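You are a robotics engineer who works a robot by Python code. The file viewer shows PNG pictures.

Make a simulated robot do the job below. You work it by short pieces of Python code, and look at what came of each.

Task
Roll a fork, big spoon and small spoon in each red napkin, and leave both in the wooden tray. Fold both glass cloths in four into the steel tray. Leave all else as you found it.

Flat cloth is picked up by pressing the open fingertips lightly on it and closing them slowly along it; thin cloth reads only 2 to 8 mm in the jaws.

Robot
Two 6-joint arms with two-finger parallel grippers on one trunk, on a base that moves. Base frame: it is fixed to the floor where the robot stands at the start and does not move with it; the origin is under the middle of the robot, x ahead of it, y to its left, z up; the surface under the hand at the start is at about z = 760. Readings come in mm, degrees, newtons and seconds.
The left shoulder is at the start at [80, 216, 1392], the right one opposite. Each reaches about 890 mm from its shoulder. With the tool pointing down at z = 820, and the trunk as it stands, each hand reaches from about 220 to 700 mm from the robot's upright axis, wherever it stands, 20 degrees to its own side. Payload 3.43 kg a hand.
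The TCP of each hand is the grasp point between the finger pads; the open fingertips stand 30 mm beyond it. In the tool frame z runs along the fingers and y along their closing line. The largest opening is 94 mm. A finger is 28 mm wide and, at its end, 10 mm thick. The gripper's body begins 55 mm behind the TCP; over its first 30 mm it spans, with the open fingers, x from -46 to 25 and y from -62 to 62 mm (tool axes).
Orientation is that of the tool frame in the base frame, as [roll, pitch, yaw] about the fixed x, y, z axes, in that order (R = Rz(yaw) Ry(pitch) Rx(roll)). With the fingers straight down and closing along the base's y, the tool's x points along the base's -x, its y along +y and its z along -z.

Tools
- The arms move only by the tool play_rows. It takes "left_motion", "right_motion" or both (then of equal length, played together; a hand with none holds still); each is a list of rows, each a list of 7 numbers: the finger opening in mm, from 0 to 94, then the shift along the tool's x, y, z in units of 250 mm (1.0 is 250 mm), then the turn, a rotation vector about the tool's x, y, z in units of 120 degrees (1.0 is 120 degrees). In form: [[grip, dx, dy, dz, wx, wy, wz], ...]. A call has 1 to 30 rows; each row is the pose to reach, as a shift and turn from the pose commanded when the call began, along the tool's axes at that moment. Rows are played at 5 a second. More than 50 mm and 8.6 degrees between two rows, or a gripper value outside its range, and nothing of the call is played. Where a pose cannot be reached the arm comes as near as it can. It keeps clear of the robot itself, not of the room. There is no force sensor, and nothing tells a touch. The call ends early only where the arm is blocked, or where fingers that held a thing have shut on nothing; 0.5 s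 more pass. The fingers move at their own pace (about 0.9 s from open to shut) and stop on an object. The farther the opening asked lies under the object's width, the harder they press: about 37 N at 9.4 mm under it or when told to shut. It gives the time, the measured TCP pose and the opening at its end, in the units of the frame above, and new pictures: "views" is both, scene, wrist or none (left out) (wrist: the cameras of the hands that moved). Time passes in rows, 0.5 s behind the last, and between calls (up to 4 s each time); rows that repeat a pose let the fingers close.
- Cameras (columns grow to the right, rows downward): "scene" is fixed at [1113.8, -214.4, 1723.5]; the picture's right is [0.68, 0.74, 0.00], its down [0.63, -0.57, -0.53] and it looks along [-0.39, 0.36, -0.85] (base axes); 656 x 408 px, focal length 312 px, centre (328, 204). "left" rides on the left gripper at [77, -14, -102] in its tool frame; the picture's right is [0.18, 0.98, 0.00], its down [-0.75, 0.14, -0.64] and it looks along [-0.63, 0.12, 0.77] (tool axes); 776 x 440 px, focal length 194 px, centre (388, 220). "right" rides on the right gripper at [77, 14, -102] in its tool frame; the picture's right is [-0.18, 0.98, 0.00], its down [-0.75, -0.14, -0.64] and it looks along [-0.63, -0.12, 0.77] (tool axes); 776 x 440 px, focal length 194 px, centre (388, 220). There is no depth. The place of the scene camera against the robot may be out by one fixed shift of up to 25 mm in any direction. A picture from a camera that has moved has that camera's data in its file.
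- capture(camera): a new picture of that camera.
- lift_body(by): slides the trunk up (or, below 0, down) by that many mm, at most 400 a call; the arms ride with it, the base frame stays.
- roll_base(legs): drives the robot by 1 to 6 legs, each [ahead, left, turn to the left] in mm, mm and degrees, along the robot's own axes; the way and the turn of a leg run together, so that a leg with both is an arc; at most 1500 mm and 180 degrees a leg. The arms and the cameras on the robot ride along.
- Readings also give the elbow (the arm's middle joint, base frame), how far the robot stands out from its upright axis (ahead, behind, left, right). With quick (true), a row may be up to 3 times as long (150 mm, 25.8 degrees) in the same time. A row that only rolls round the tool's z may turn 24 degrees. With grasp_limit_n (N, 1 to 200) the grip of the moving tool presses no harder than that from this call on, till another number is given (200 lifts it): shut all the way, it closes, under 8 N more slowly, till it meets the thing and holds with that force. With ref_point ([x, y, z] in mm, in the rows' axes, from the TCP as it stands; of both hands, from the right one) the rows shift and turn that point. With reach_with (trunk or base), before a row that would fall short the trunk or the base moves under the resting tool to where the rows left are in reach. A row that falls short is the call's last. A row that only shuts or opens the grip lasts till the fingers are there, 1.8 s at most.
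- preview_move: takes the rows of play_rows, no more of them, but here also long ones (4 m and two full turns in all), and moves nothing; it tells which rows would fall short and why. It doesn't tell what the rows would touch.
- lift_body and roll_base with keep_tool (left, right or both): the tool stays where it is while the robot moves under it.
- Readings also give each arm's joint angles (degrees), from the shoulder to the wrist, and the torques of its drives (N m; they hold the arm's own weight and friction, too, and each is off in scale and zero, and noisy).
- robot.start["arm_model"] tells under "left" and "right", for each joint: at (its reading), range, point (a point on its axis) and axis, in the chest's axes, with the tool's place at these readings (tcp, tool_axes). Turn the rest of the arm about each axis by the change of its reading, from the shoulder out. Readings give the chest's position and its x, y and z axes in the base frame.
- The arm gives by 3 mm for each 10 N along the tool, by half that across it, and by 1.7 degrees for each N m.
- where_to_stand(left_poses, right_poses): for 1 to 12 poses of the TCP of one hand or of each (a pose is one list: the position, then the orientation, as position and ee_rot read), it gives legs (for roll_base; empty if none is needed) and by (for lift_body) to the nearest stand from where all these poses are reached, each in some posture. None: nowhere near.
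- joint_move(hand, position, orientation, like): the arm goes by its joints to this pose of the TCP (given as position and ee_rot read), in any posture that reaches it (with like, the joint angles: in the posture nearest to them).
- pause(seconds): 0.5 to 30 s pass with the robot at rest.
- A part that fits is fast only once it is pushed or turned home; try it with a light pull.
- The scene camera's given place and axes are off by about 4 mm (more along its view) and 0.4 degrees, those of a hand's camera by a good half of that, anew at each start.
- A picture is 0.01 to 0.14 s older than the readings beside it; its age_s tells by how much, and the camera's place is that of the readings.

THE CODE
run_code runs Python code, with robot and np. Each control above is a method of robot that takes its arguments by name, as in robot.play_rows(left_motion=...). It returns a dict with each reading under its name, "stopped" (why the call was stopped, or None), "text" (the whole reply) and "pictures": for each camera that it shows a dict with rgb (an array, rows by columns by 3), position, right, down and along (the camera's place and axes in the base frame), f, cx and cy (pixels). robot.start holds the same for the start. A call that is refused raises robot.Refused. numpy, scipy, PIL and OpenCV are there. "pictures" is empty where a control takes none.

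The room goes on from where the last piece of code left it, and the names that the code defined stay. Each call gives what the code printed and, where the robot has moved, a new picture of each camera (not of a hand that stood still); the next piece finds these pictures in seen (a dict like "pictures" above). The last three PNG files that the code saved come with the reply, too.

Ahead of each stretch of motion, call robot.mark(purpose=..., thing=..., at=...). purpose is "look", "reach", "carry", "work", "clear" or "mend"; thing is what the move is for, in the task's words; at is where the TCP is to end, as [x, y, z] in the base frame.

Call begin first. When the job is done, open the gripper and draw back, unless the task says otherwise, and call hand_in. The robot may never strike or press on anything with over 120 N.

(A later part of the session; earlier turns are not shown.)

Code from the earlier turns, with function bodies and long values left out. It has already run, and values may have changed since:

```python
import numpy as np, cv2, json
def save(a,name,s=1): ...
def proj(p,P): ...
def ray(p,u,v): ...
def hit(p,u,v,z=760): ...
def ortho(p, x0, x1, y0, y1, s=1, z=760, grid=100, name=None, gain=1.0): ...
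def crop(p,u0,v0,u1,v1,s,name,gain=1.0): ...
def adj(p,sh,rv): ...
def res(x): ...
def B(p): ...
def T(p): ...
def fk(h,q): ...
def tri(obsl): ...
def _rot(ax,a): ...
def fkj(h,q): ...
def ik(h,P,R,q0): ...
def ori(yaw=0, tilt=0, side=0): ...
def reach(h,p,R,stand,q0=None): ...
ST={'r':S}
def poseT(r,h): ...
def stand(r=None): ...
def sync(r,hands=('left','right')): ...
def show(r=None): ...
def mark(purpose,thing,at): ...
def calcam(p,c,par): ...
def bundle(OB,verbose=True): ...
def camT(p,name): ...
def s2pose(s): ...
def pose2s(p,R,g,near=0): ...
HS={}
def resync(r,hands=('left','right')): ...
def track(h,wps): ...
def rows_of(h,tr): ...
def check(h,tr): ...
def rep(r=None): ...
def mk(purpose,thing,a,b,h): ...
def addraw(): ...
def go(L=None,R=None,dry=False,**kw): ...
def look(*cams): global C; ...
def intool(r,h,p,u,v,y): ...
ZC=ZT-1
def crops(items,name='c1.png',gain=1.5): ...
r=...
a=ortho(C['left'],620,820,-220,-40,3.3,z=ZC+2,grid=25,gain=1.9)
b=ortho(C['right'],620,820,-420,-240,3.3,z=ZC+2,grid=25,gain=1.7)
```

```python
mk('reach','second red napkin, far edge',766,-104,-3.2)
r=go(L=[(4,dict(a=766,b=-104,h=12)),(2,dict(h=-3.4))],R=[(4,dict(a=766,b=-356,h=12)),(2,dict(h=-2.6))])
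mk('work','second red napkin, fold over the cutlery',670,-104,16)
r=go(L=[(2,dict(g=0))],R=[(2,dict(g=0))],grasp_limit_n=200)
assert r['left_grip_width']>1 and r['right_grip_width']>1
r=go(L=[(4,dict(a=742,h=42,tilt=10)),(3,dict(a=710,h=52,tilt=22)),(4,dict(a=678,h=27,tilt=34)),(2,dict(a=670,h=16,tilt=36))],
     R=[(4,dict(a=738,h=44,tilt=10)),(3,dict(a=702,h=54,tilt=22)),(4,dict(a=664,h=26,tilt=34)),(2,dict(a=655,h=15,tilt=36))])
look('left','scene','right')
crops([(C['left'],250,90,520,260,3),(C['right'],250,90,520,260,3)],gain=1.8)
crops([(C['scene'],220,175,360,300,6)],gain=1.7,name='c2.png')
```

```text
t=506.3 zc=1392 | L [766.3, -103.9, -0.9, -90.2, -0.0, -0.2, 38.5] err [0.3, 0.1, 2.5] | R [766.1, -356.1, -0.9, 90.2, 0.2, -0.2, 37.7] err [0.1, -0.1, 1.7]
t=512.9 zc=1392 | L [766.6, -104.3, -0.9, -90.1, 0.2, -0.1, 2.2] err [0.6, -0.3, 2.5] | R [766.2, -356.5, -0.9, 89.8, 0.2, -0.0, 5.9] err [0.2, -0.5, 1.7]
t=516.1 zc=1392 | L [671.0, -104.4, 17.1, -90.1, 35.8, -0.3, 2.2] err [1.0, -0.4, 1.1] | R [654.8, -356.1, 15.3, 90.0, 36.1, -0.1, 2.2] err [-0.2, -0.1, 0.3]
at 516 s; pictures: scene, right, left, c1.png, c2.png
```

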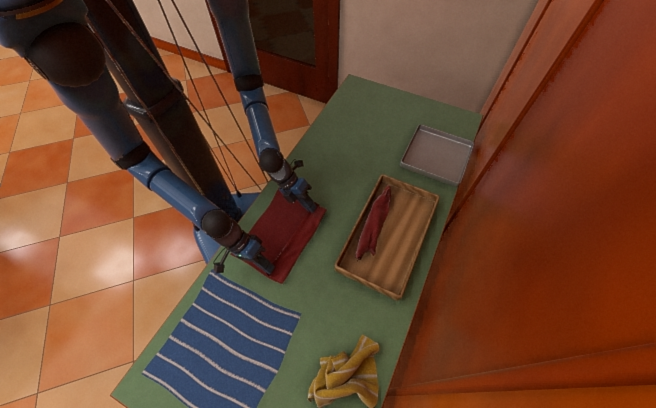

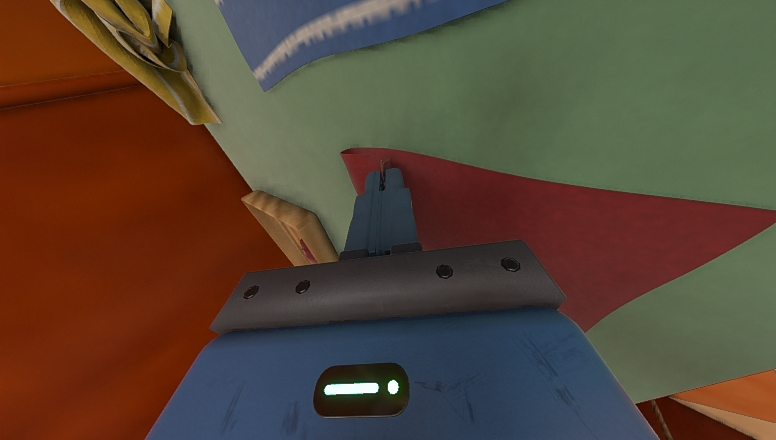

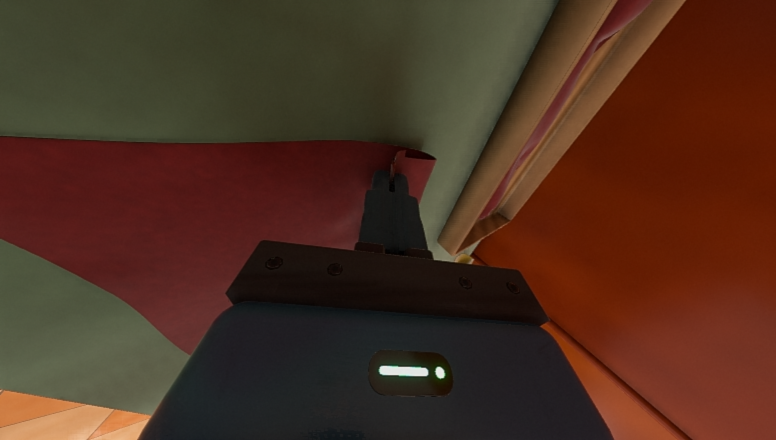

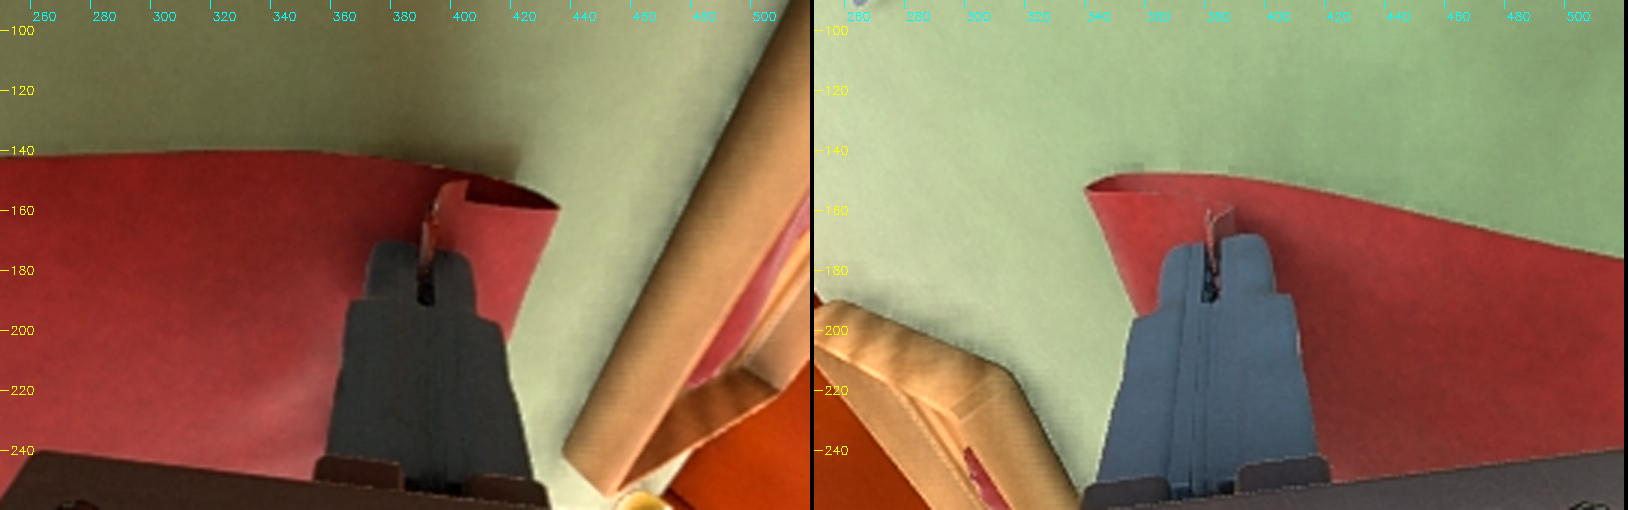

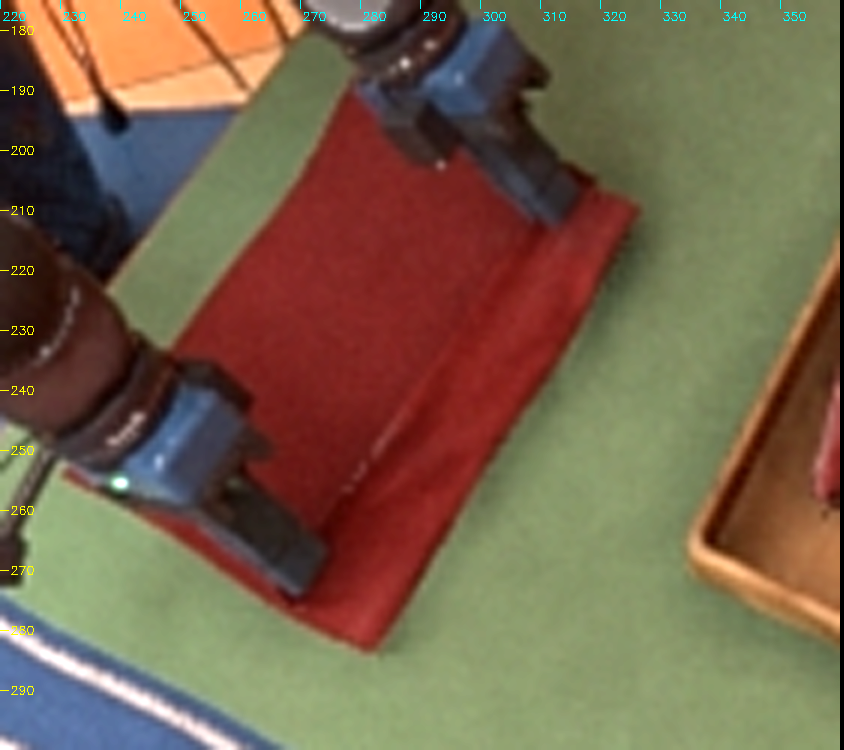

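```python
mk('reach','second red napkin, near corners',535,-110,65)
r=go(L=[(2,dict(g=18,h=18)),(3,dict(a=646,h=52,tilt=30,b=-101)),(5,dict(a=540,b=-112,h=65,tilt=3,g=36))],R=[(2,dict(g=18,h=17)),(3,dict(a=632,h=52,tilt=30,b=-359)),(5,dict(a=540,b=-345,h=65,tilt=3,g=36))])
look('left','scene','right')
a=ortho(C['left'],460,750,-220,-40,3,z=ZC+2,grid=25,gain=1.9); b=ortho(C['right'],460,750,-420,-240,3,z=ZC+2,grid=25,gain=1.7)
save(np.hstack([a,b]),'o2.png')
```

```text
t=519.4 zc=1392 | L [540.7, -112.4, 66.2, -90.2, 3.3, -0.2, 36.3] err [0.7, -0.4, 1.2] | R [540.3, -345.5, 65.2, 90.0, 3.1, 0.0, 35.5] err [0.3, -0.5, 0.2]
at 519 s; pictures: scene, right, left, o2.png
```

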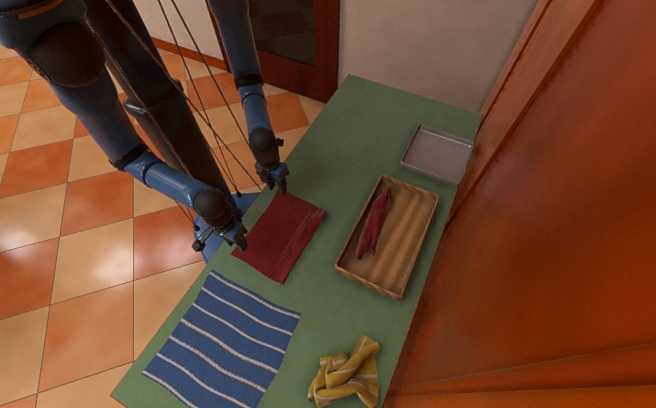

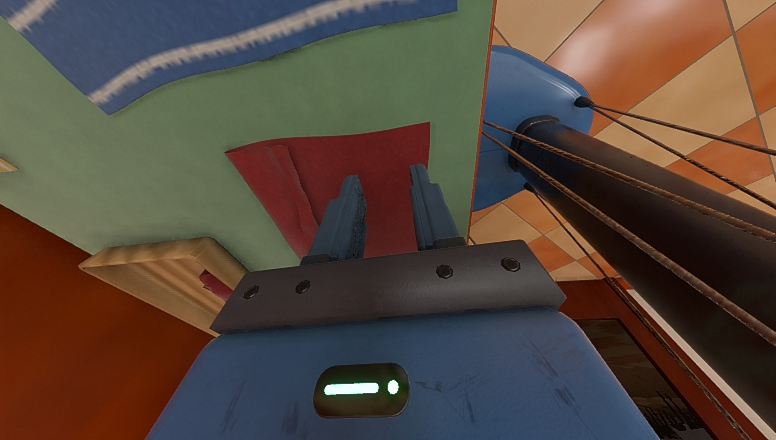

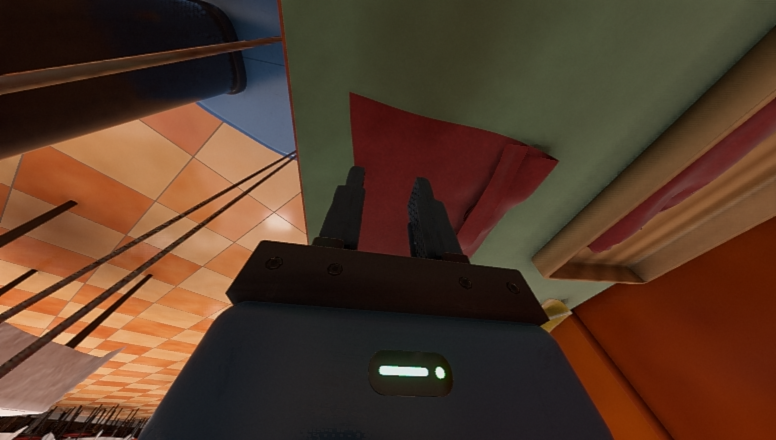

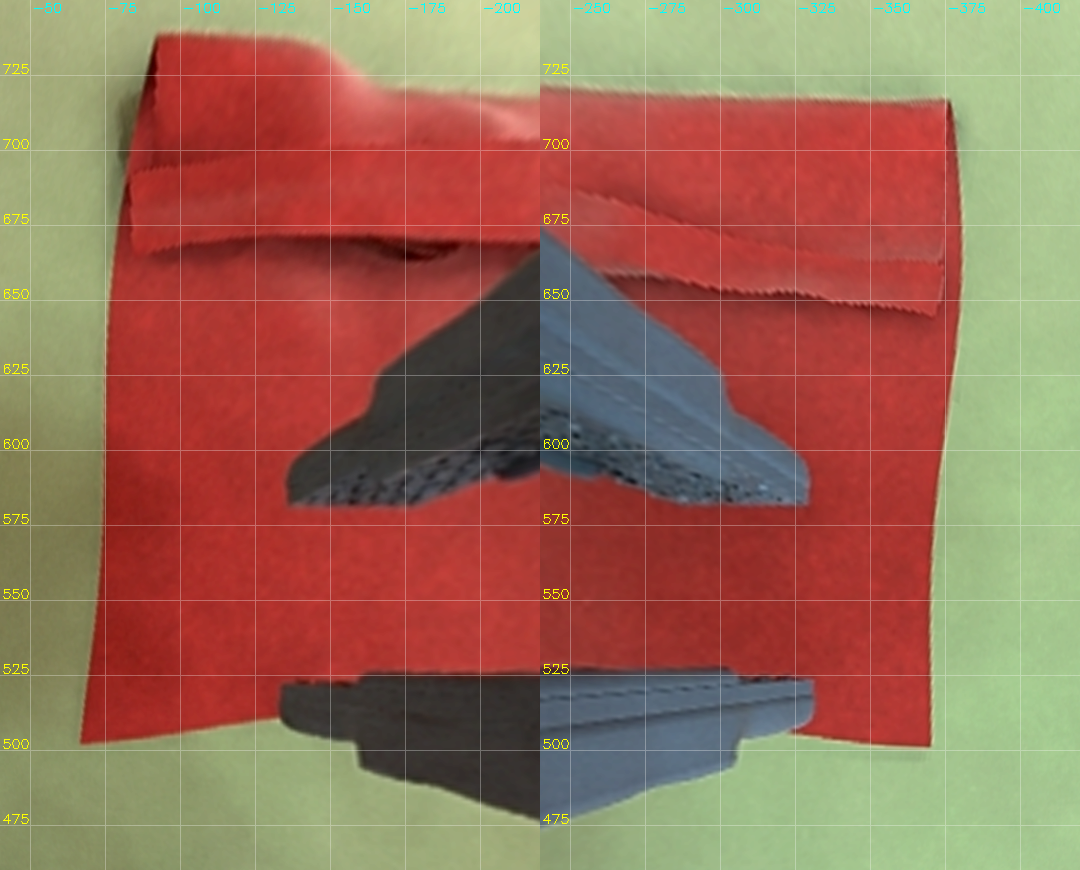

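```python
mk('reach','second red napkin, near corners',530,-97,-3)
r=go(L=[(4,dict(a=531,b=-97,h=12,tilt=0)),(2,dict(h=-3.6))],R=[(4,dict(a=528,b=-346,h=12,tilt=0)),(2,dict(h=-2.8))])
mk('work','second red napkin, roll it over the cutlery',783,-100,12)
r=go(L=[(2,dict(g=0))],R=[(2,dict(g=0))])
assert r['left_grip_width']>1 and r['right_grip_width']>1
path=[(4,562,66,5,0),(4,645,112,2,1),(4,726,82,-5,2),(4,772,32,-8,3),(3,784,12,-8,4)]
r=go(L=[(n,dict(a=a,h=h,tilt=t,b=-97-1.5*i)) for n,a,h,t,i in path],R=[(n,dict(a=a+i*1.5,h=h,tilt=t,b=-346-1.5*i)) for n,a,h,t,i in path])
look('left','scene','right')
crops([(C['left'],200,90,470,260,3),(C['right'],300,90,570,260,3)],gain=1.8)
a=ortho(C['left'],620,830,-220,-40,3,z=ZC+8,grid=25,gain=1.9); b=ortho(C['right'],620,830,-420,-240,3,z=ZC+8,grid=25,gain=1.7)
save(np.hstack([a,b]),'o2.png')
```

```text
t=521.1 zc=1392 | L [531.7, -97.3, -0.8, -90.2, 0.1, -0.1, 36.3] err [0.7, -0.3, 2.8] | R [528.0, -346.3, -0.7, 90.0, 0.0, -0.3, 35.9] err [-0.0, -0.3, 2.1]
t=527.3 zc=1392 | L [531.8, -97.8, -0.7, -90.2, 0.1, -0.3, 1.9] err [0.8, -0.8, 2.9] | R [528.3, -345.8, -0.6, 90.1, 0.1, -0.2, 5.5] err [0.3, 0.2, 2.2]
t=531.6 zc=1392 | L [784.7, -102.9, 12.5, -90.1, -7.8, 0.0, 1.9] err [0.7, 0.1, 0.5] | R [789.6, -351.9, 12.0, 90.1, -7.8, -0.0, 2.2] err [-0.4, 0.1, -0.0]
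at 532 s; pictures: scene, right, left, c1.png, o2.png
```

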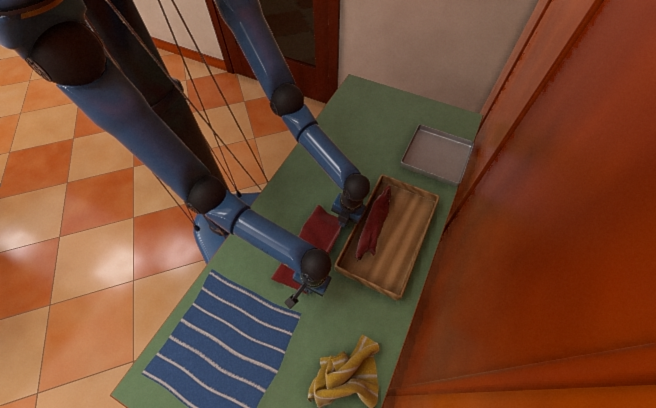

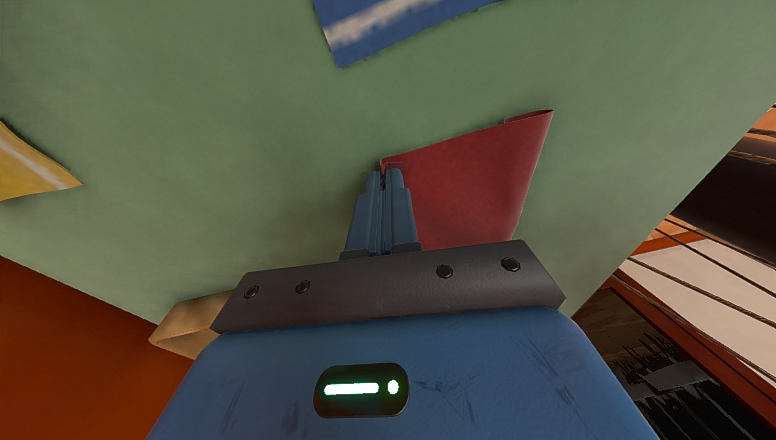

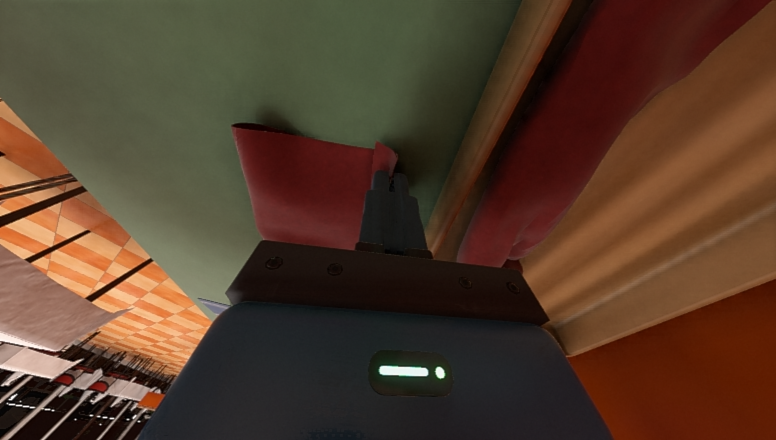

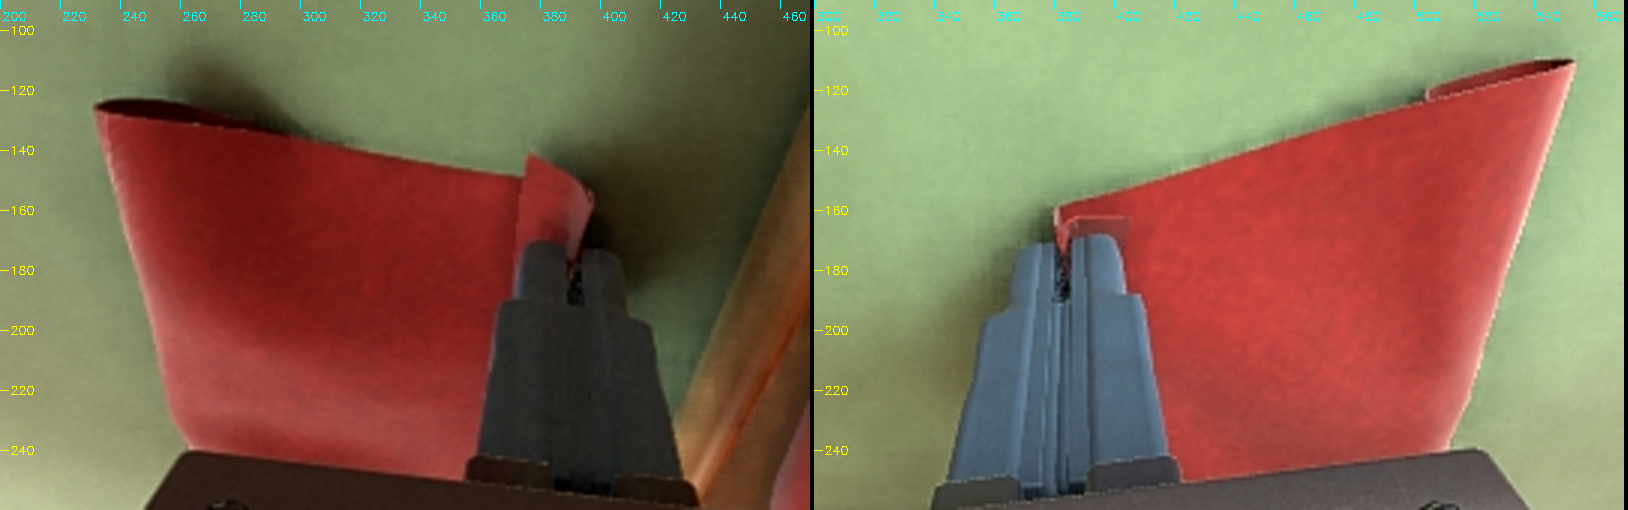

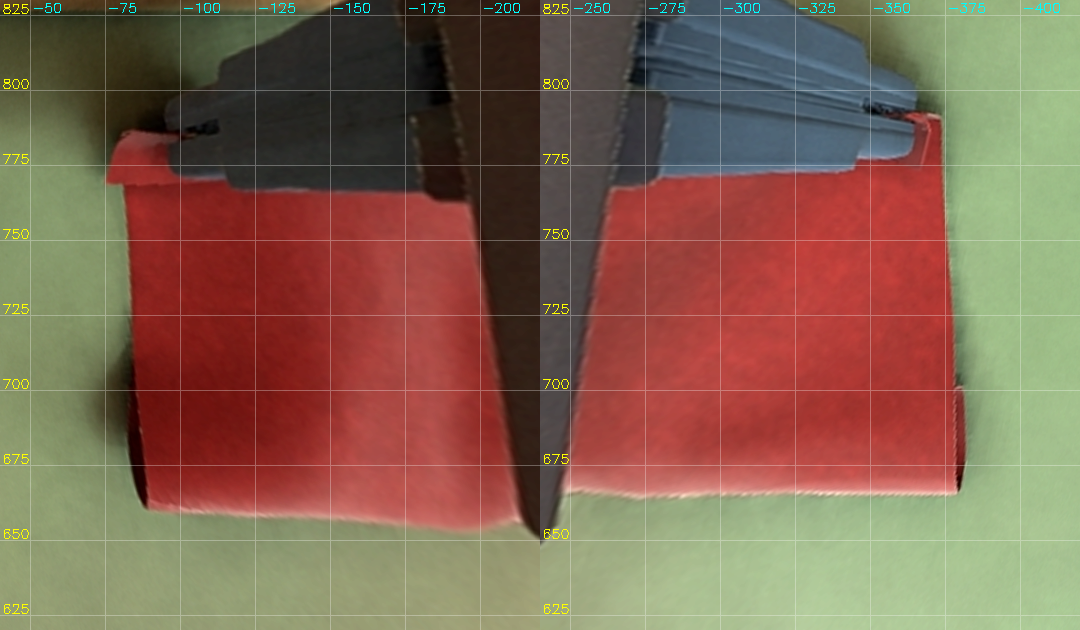

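```python
mk('reach','second napkin roll, its ends',688,-100,55)
r=go(L=[(2,dict(a=791,h=11)),(1,dict(g=18)),(3,dict(a=794,h=54,b=-100,g=30)),(5,dict(a=692,b=-104,h=60,tilt=0,g=72))],R=[(2,dict(a=792,h=11)),(1,dict(g=18)),(3,dict(a=796,h=54,b=-354,g=30)),(5,dict(a=688,b=-358,h=60,tilt=0,g=64))])
look('left','scene','right')
crops([(C['left'],270,70,540,260,3),(C['right'],250,70,520,260,3)],gain=1.8)
a=ortho(C['left'],620,830,-220,-40,3,z=ZC+8,grid=25,gain=1.9); b=ortho(C['right'],620,830,-420,-240,3,z=ZC+8,grid=25,gain=1.7)
save(np.hstack([a,b]),'o2.png')
```

```text
t=534.7 zc=1392 | L [692.4, -103.5, 61.2, -90.0, -0.0, -0.0, 71.8] err [0.4, 0.5, 1.2] | R [687.3, -358.3, 60.4, 90.1, -0.0, -0.0, 64.0] err [-0.7, -0.3, 0.4]
at 535 s; pictures: scene, right, left, c1.png, o2.png
```

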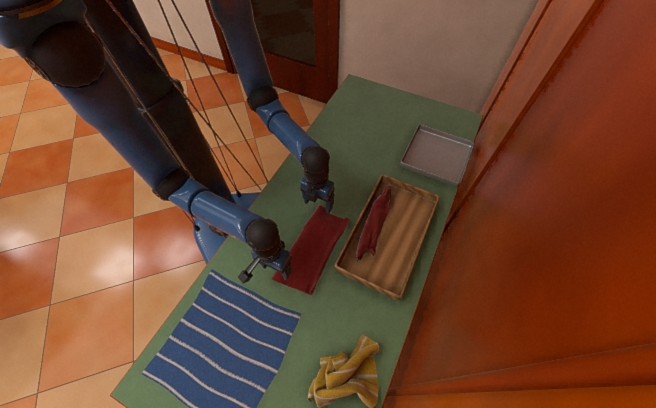

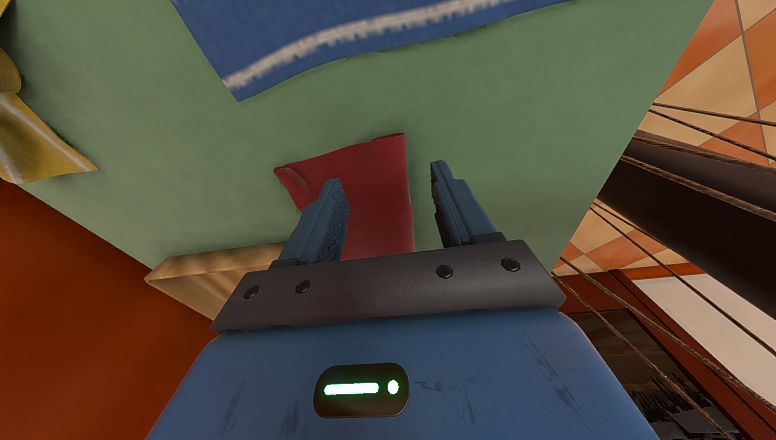

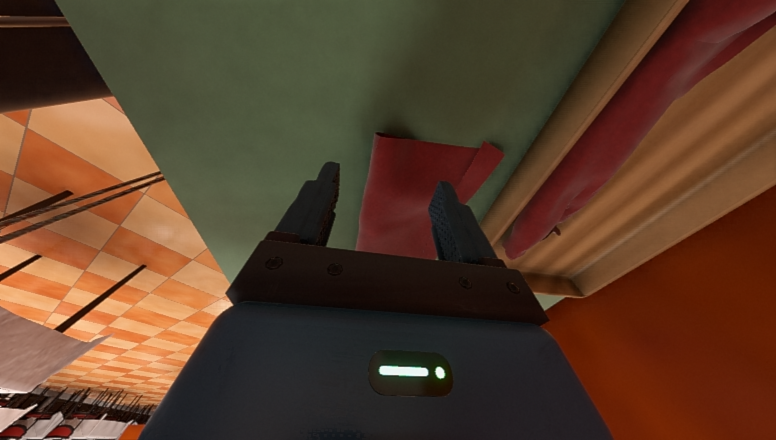

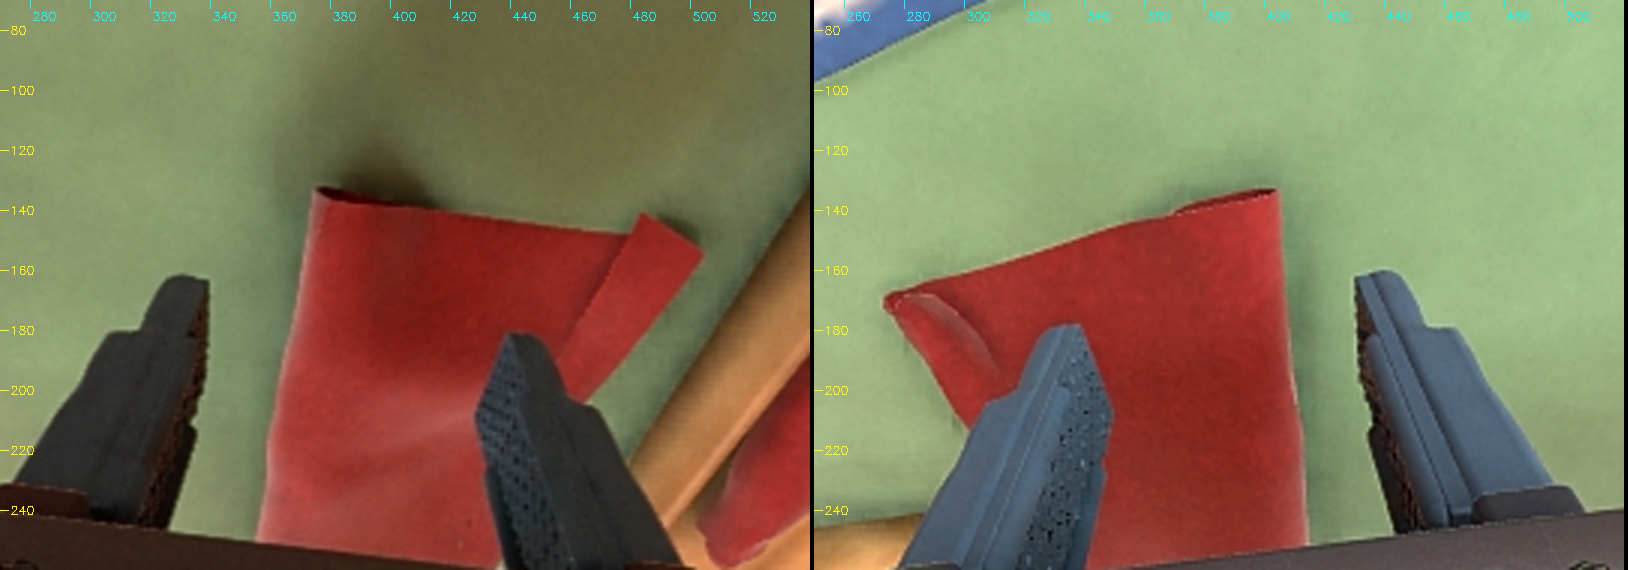

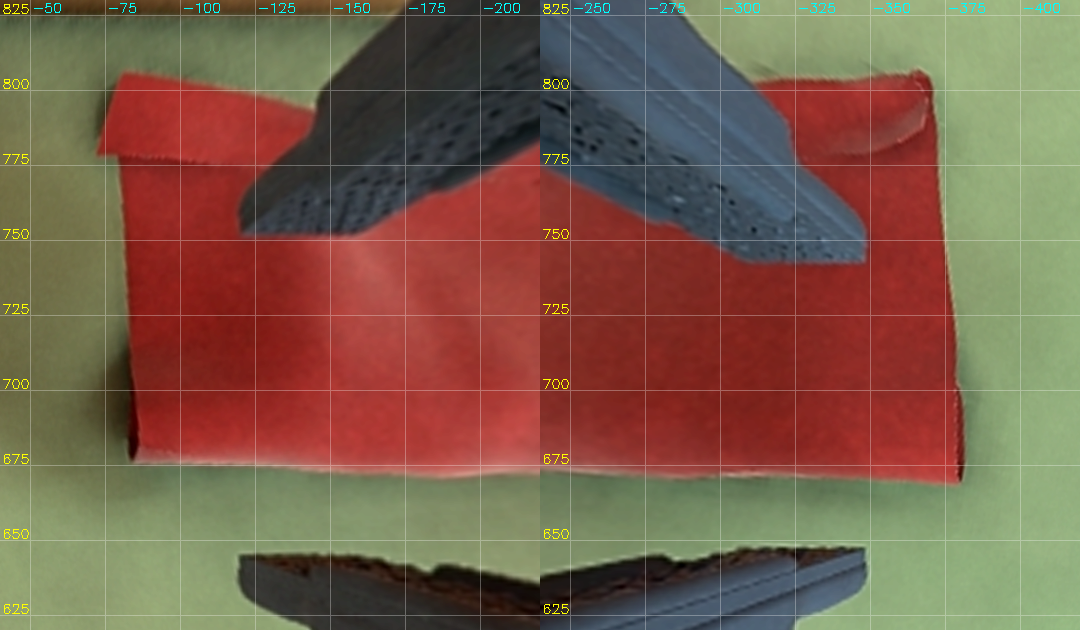

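```python
mk('reach','second napkin roll, its ends',696,-97,0)
r=go(L=[(3,dict(a=696,b=-96,h=22,g=66)),(3,dict(h=-0.5))],R=[(3,dict(a=688,b=-366,h=22,g=58)),(3,dict(h=0.2))])
r=go(L=[(1,dict(g=45,b=-98)),(1,dict(g=0))],R=[(1,dict(g=40,b=-364)),(1,dict(g=0))],grasp_limit_n=30)
look('left','right'); c0=dict(C)
crops([(c0['left'],310,110,480,250,4),(c0['right'],300,110,470,250,4)],gain=1.8)
assert 2<r['left_grip_width']<12 and 2<r['right_grip_width']<12
mk('work','second napkin roll, lay it on its tail',735,-100,4)
path=[(4,688,58,2),(4,650,122,8),(2,622,122,6)]
r=go(L=[(n,dict(a=a+3,b=-100,h=h,tilt=t)) for n,a,h,t in path],R=[(n,dict(a=a,b=-362,h=h,tilt=t)) for n,a,h,t in path])
look('left','scene','right')
crops([(C['left'],290,90,500,240,4),(C['right'],280,90,490,240,4)],gain=1.8,name='c2.png')
```

```text
t=536.3 zc=1392 | L [696.7, -96.0, 0.7, -90.0, -0.1, -0.0, 65.9] err [0.7, -0.0, 1.2] | R [688.4, -366.3, 0.5, 90.1, -0.1, -0.0, 58.1] err [0.4, -0.3, 0.3]
t=538.6 zc=1392 | L [696.8, -98.1, 1.0, -90.0, 0.3, -0.2, 5.9] err [0.8, -0.1, 1.5] | R [688.3, -364.5, 1.3, 90.2, -0.0, -0.0, 6.3] err [0.3, -0.5, 1.1]
t=541.3 zc=1392 | L [625.3, -100.0, 123.2, -90.0, 5.8, 0.0, 5.9] err [0.3, 0.0, 1.2] | R [621.5, -361.8, 121.9, 89.8, 6.3, -0.1, 5.2] err [-0.5, 0.2, -0.1]
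at 542 s; pictures: scene, right, left, c1.png, c2.png
```

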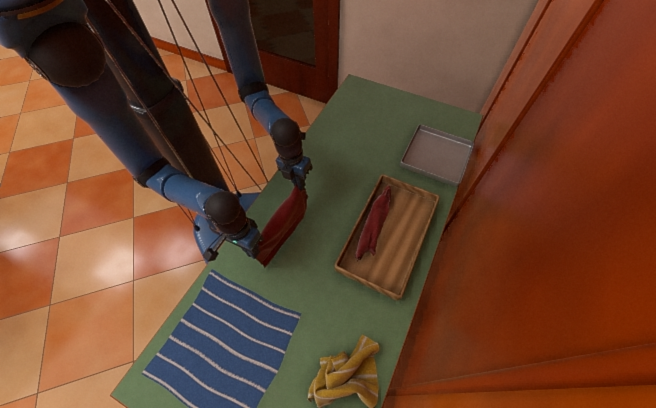

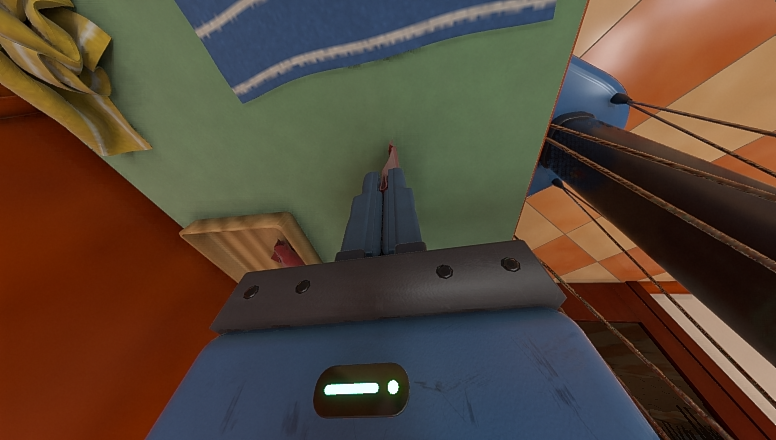

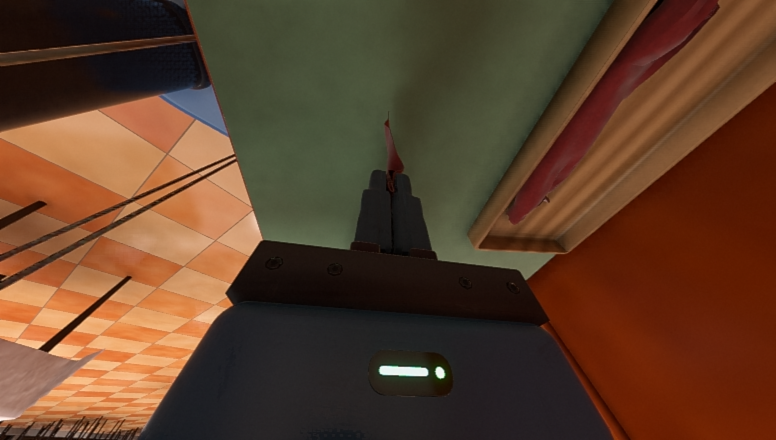

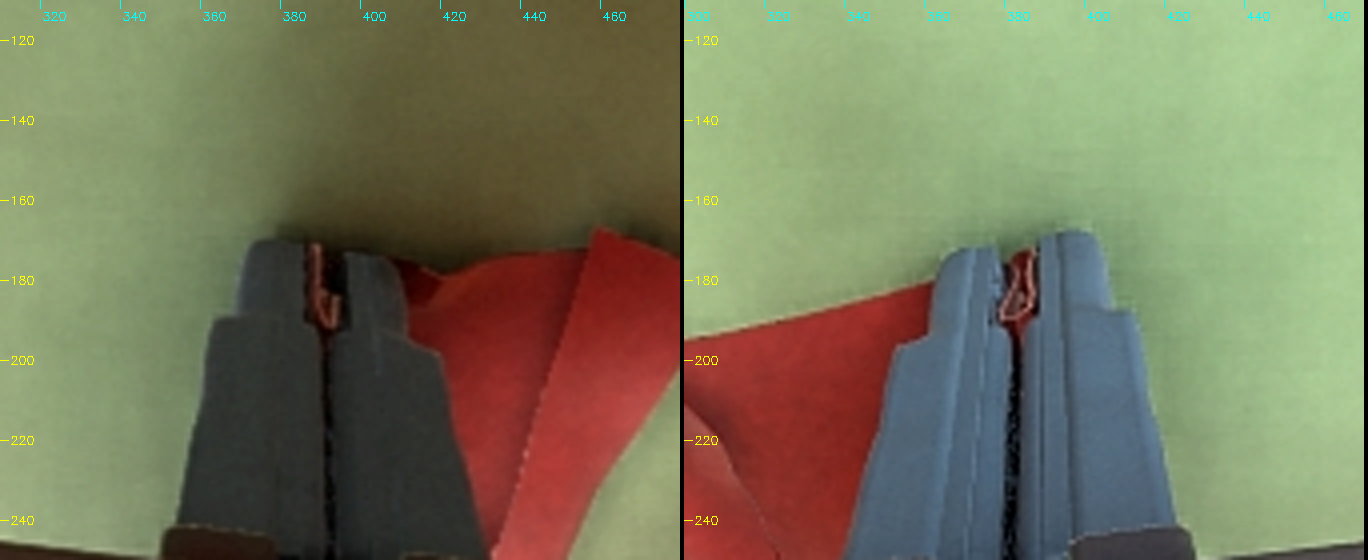

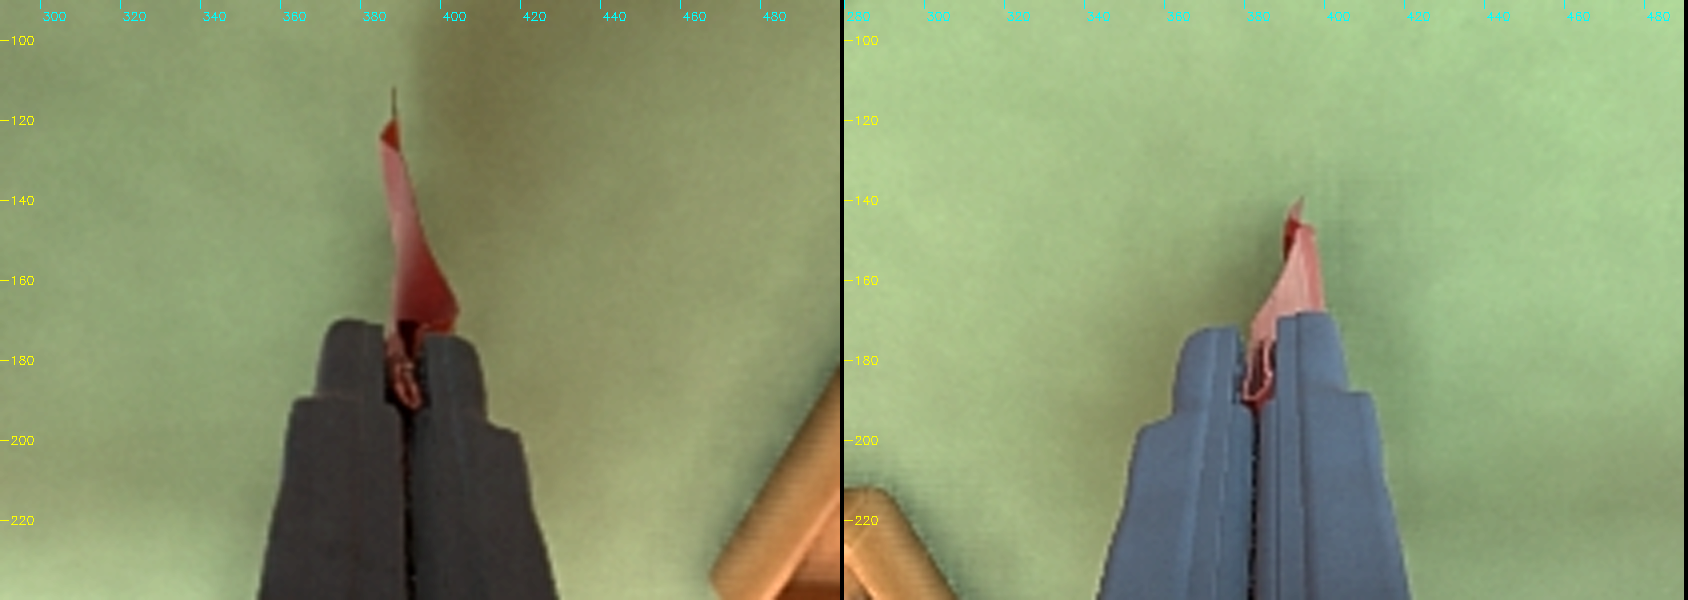

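```python
mk('work','second napkin roll, lay it on its tail',738,-100,4)
path=[(3,645,100,4),(3,682,60,0),(3,718,22,-3),(3,740,5,-5)]
r=go(L=[(n,dict(a=a+2,h=h-1,tilt=t)) for n,a,h,t in path],R=[(n,dict(a=a,h=h+.5,tilt=t)) for n,a,h,t in path])
mk('reach','second napkin roll, tail corners',650,-110,50)
r=go(L=[(2,dict(g=26,h=7)),(3,dict(h=50,b=-99,a=736)),(4,dict(a=655,b=-115,h=55,tilt=0,g=34))],R=[(2,dict(g=26,h=8)),(3,dict(h=50,b=-363,a=734)),(4,dict(a=655,b=-345,h=55,tilt=0,g=34))])
look('left','scene','right')
crops([(C['left'],290,70,520,260,3.5),(C['right'],250,70,480,260,3.5)],gain=1.8)
a=ortho(C['left'],580,800,-220,-40,3,z=ZC+4,grid=25,gain=1.9); b=ortho(C['right'],580,800,-420,-240,3,z=ZC+4,grid=25,gain=1.7)
save(np.hstack([a,b]),'o2.png')
```

```text
t=544.5 zc=1392 | L [742.6, -99.6, 4.3, -90.2, -5.0, 0.1, 5.5] err [0.6, 0.4, 0.3] | R [740.3, -362.1, 5.6, 89.9, -5.1, -0.2, 5.2] err [0.3, -0.1, 0.1]
t=546.8 zc=1392 | L [655.2, -114.9, 55.5, -90.1, 0.1, -0.2, 33.7] err [0.2, 0.1, 0.5] | R [654.8, -345.4, 54.6, 89.9, -0.0, -0.2, 34.4] err [-0.2, -0.4, -0.4]
Traceback (most recent call last):
  File "code136", line 7, in <module>
    crops([(C['left'],290,70,520,260,3.5),(C['right'],250,70,480,260,3.5)],gain=1.8)
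    ~~~~~^^^^^^^^^^^^^^^^^^^^^^^^^^^^^^^^^^^^^^^^^^^^^^^^^^^^^^^^^^^^^^^^^^^^^^^^^^^
  File "code28", line 7, in crops
    crop(p,u0,v0,u1,v1,s,'_t.bmp',gain); ims.append(np.array(Image.open('_t.bmp')))
    ~~~~^^^^^^^^^^^^^^^^^^^^^^^^^^^^^^^
  File "code3", line 9, in crop
    cv2.line(im,((u-u0)*s,0),((u-u0)*s,8),(0,255,255),1); cv2.putText(im,str(u),((u-u0)*s+2,20),0,.4,(0,255,255),1)
    ~~~~~~~~^^^^^^^^^^^^^^^^^^^^^^^^^^^^^^^^^^^^^^^^^^^^
cv2.error: OpenCV(4.12.0) :-1: error: (-5:Bad argument) in function 'line'
> Overload resolution failed:
>  - Can't parse 'pt1'. Sequence item with index 0 has a wrong type
>  - Can't parse 'pt1'. Sequence item with index 0 has a wrong type
at 547 s; pictures: scene, right, left
```

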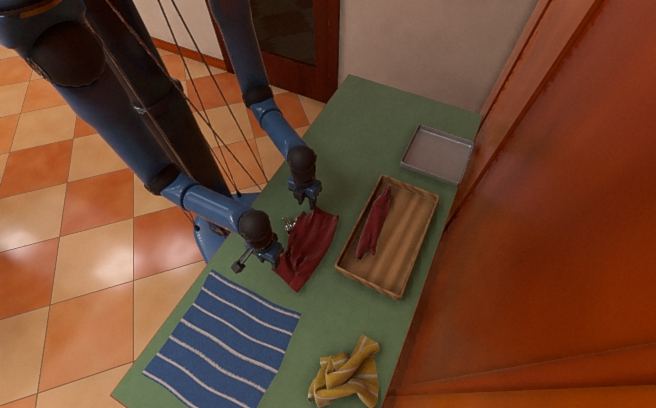

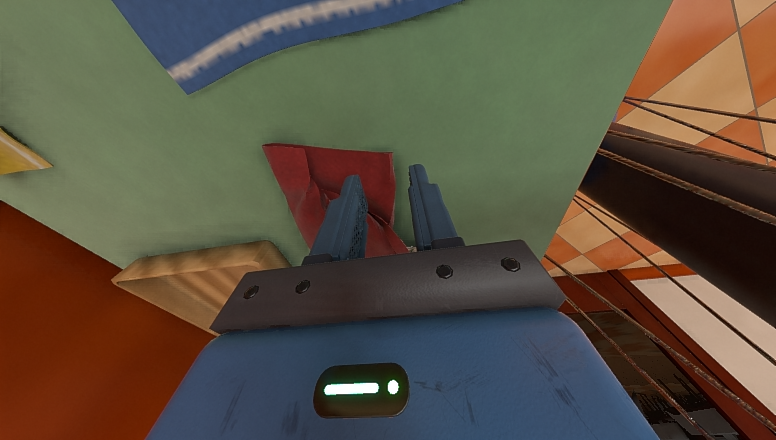

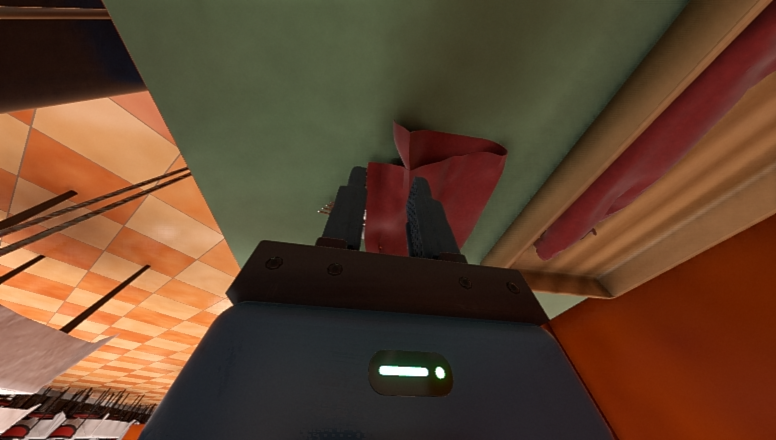

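```python
look('left','scene','right')
crops([(C['left'],290,100,520,270,4),(C['right'],240,120,470,270,4)],gain=1.8)
crops([(C['scene'],250,190,360,305,9)],gain=1.7,name='c2.png')
a=ortho(C['left'],560,800,-300,-40,2.5,z=ZC+4,grid=25,gain=1.9); b=ortho(C['right'],560,800,-420,-160,2.5,z=ZC+4,grid=25,gain=1.7)
save(np.hstack([a,b]),'o2.png')
```

```text
at 547 s; pictures: c1.png, c2.png, o2.png
```

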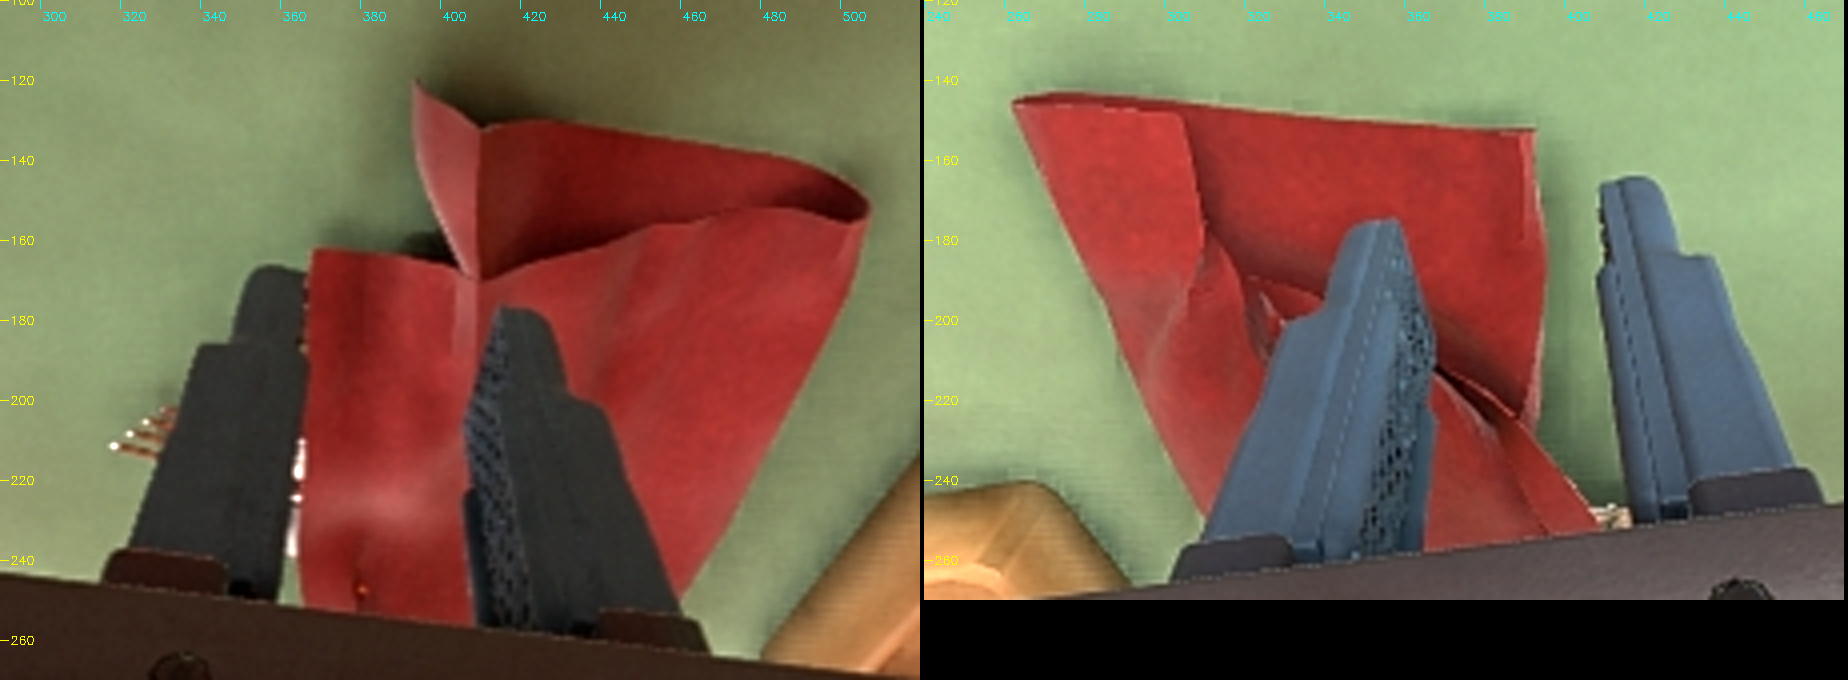

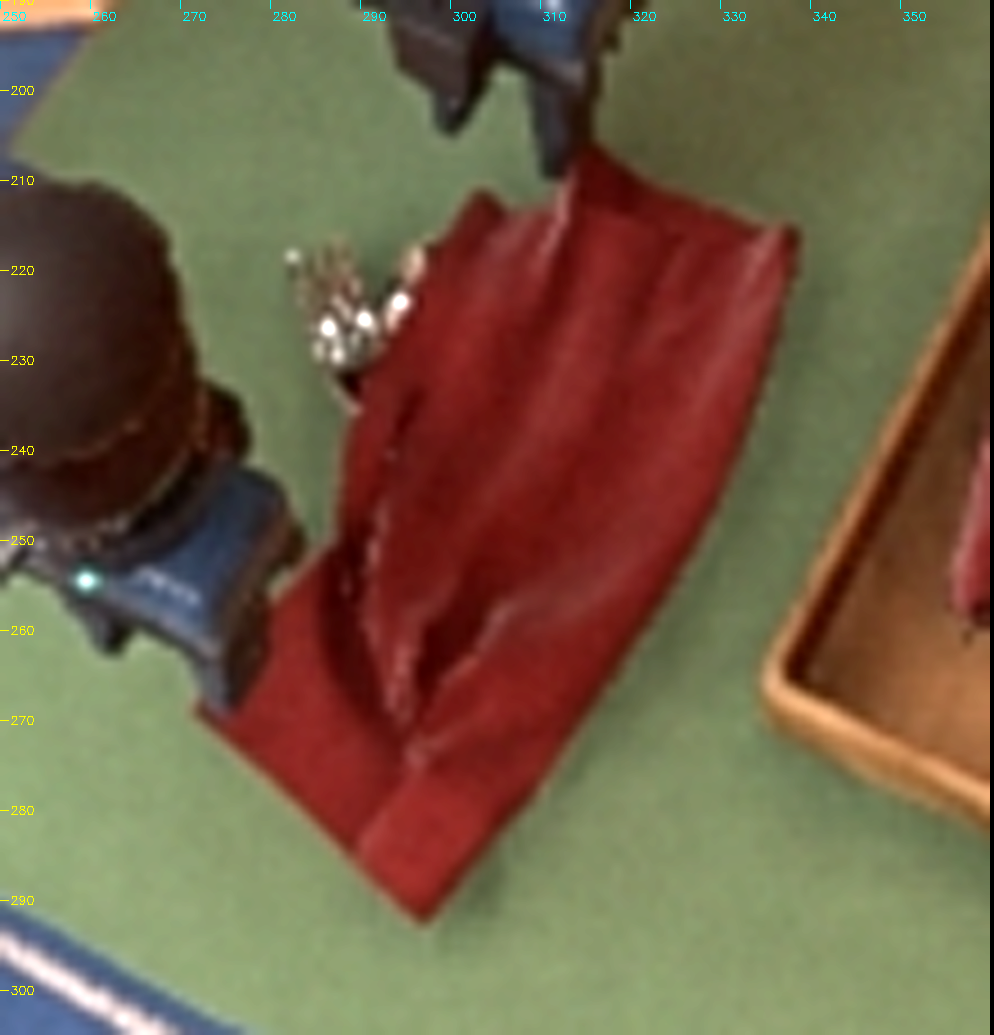

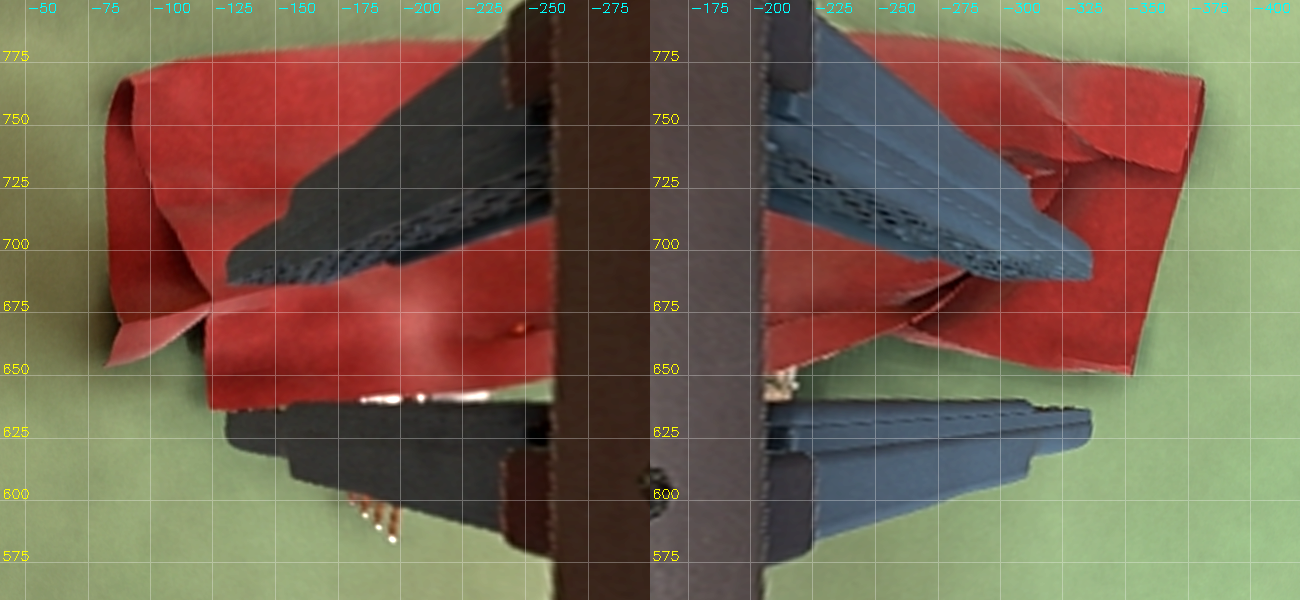

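```python
mk('mend','fork and spoons that slid out of the napkin',660,-235,85)
r=go(L=[(7,dict(a=668,b=-228,h=88,yaw=-55,g=50))],R=[(7,dict(a=690,b=-385,h=75))])
look('left','scene','right')
crops([(C['left'],270,20,530,260,5)],gain=1.9)
crops([(C['right'],250,120,490,270,5)],gain=1.7,name='c2.png')
a=ortho(C['left'],540,800,-330,-60,4,z=ZC+6,grid=25,gain=1.9,name='o2.png')
```

```text
t=548.8 zc=1392 | L [668.9, -227.9, 89.2, -55.1, -0.1, -0.1, 49.6] err [0.9, 0.1, 1.2] | R [689.8, -385.4, 74.8, 89.9, -0.1, -0.1, 34.4] err [-0.2, -0.4, -0.2]
at 549 s; pictures: scene, right, left, c1.png, c2.png, o2.png
```

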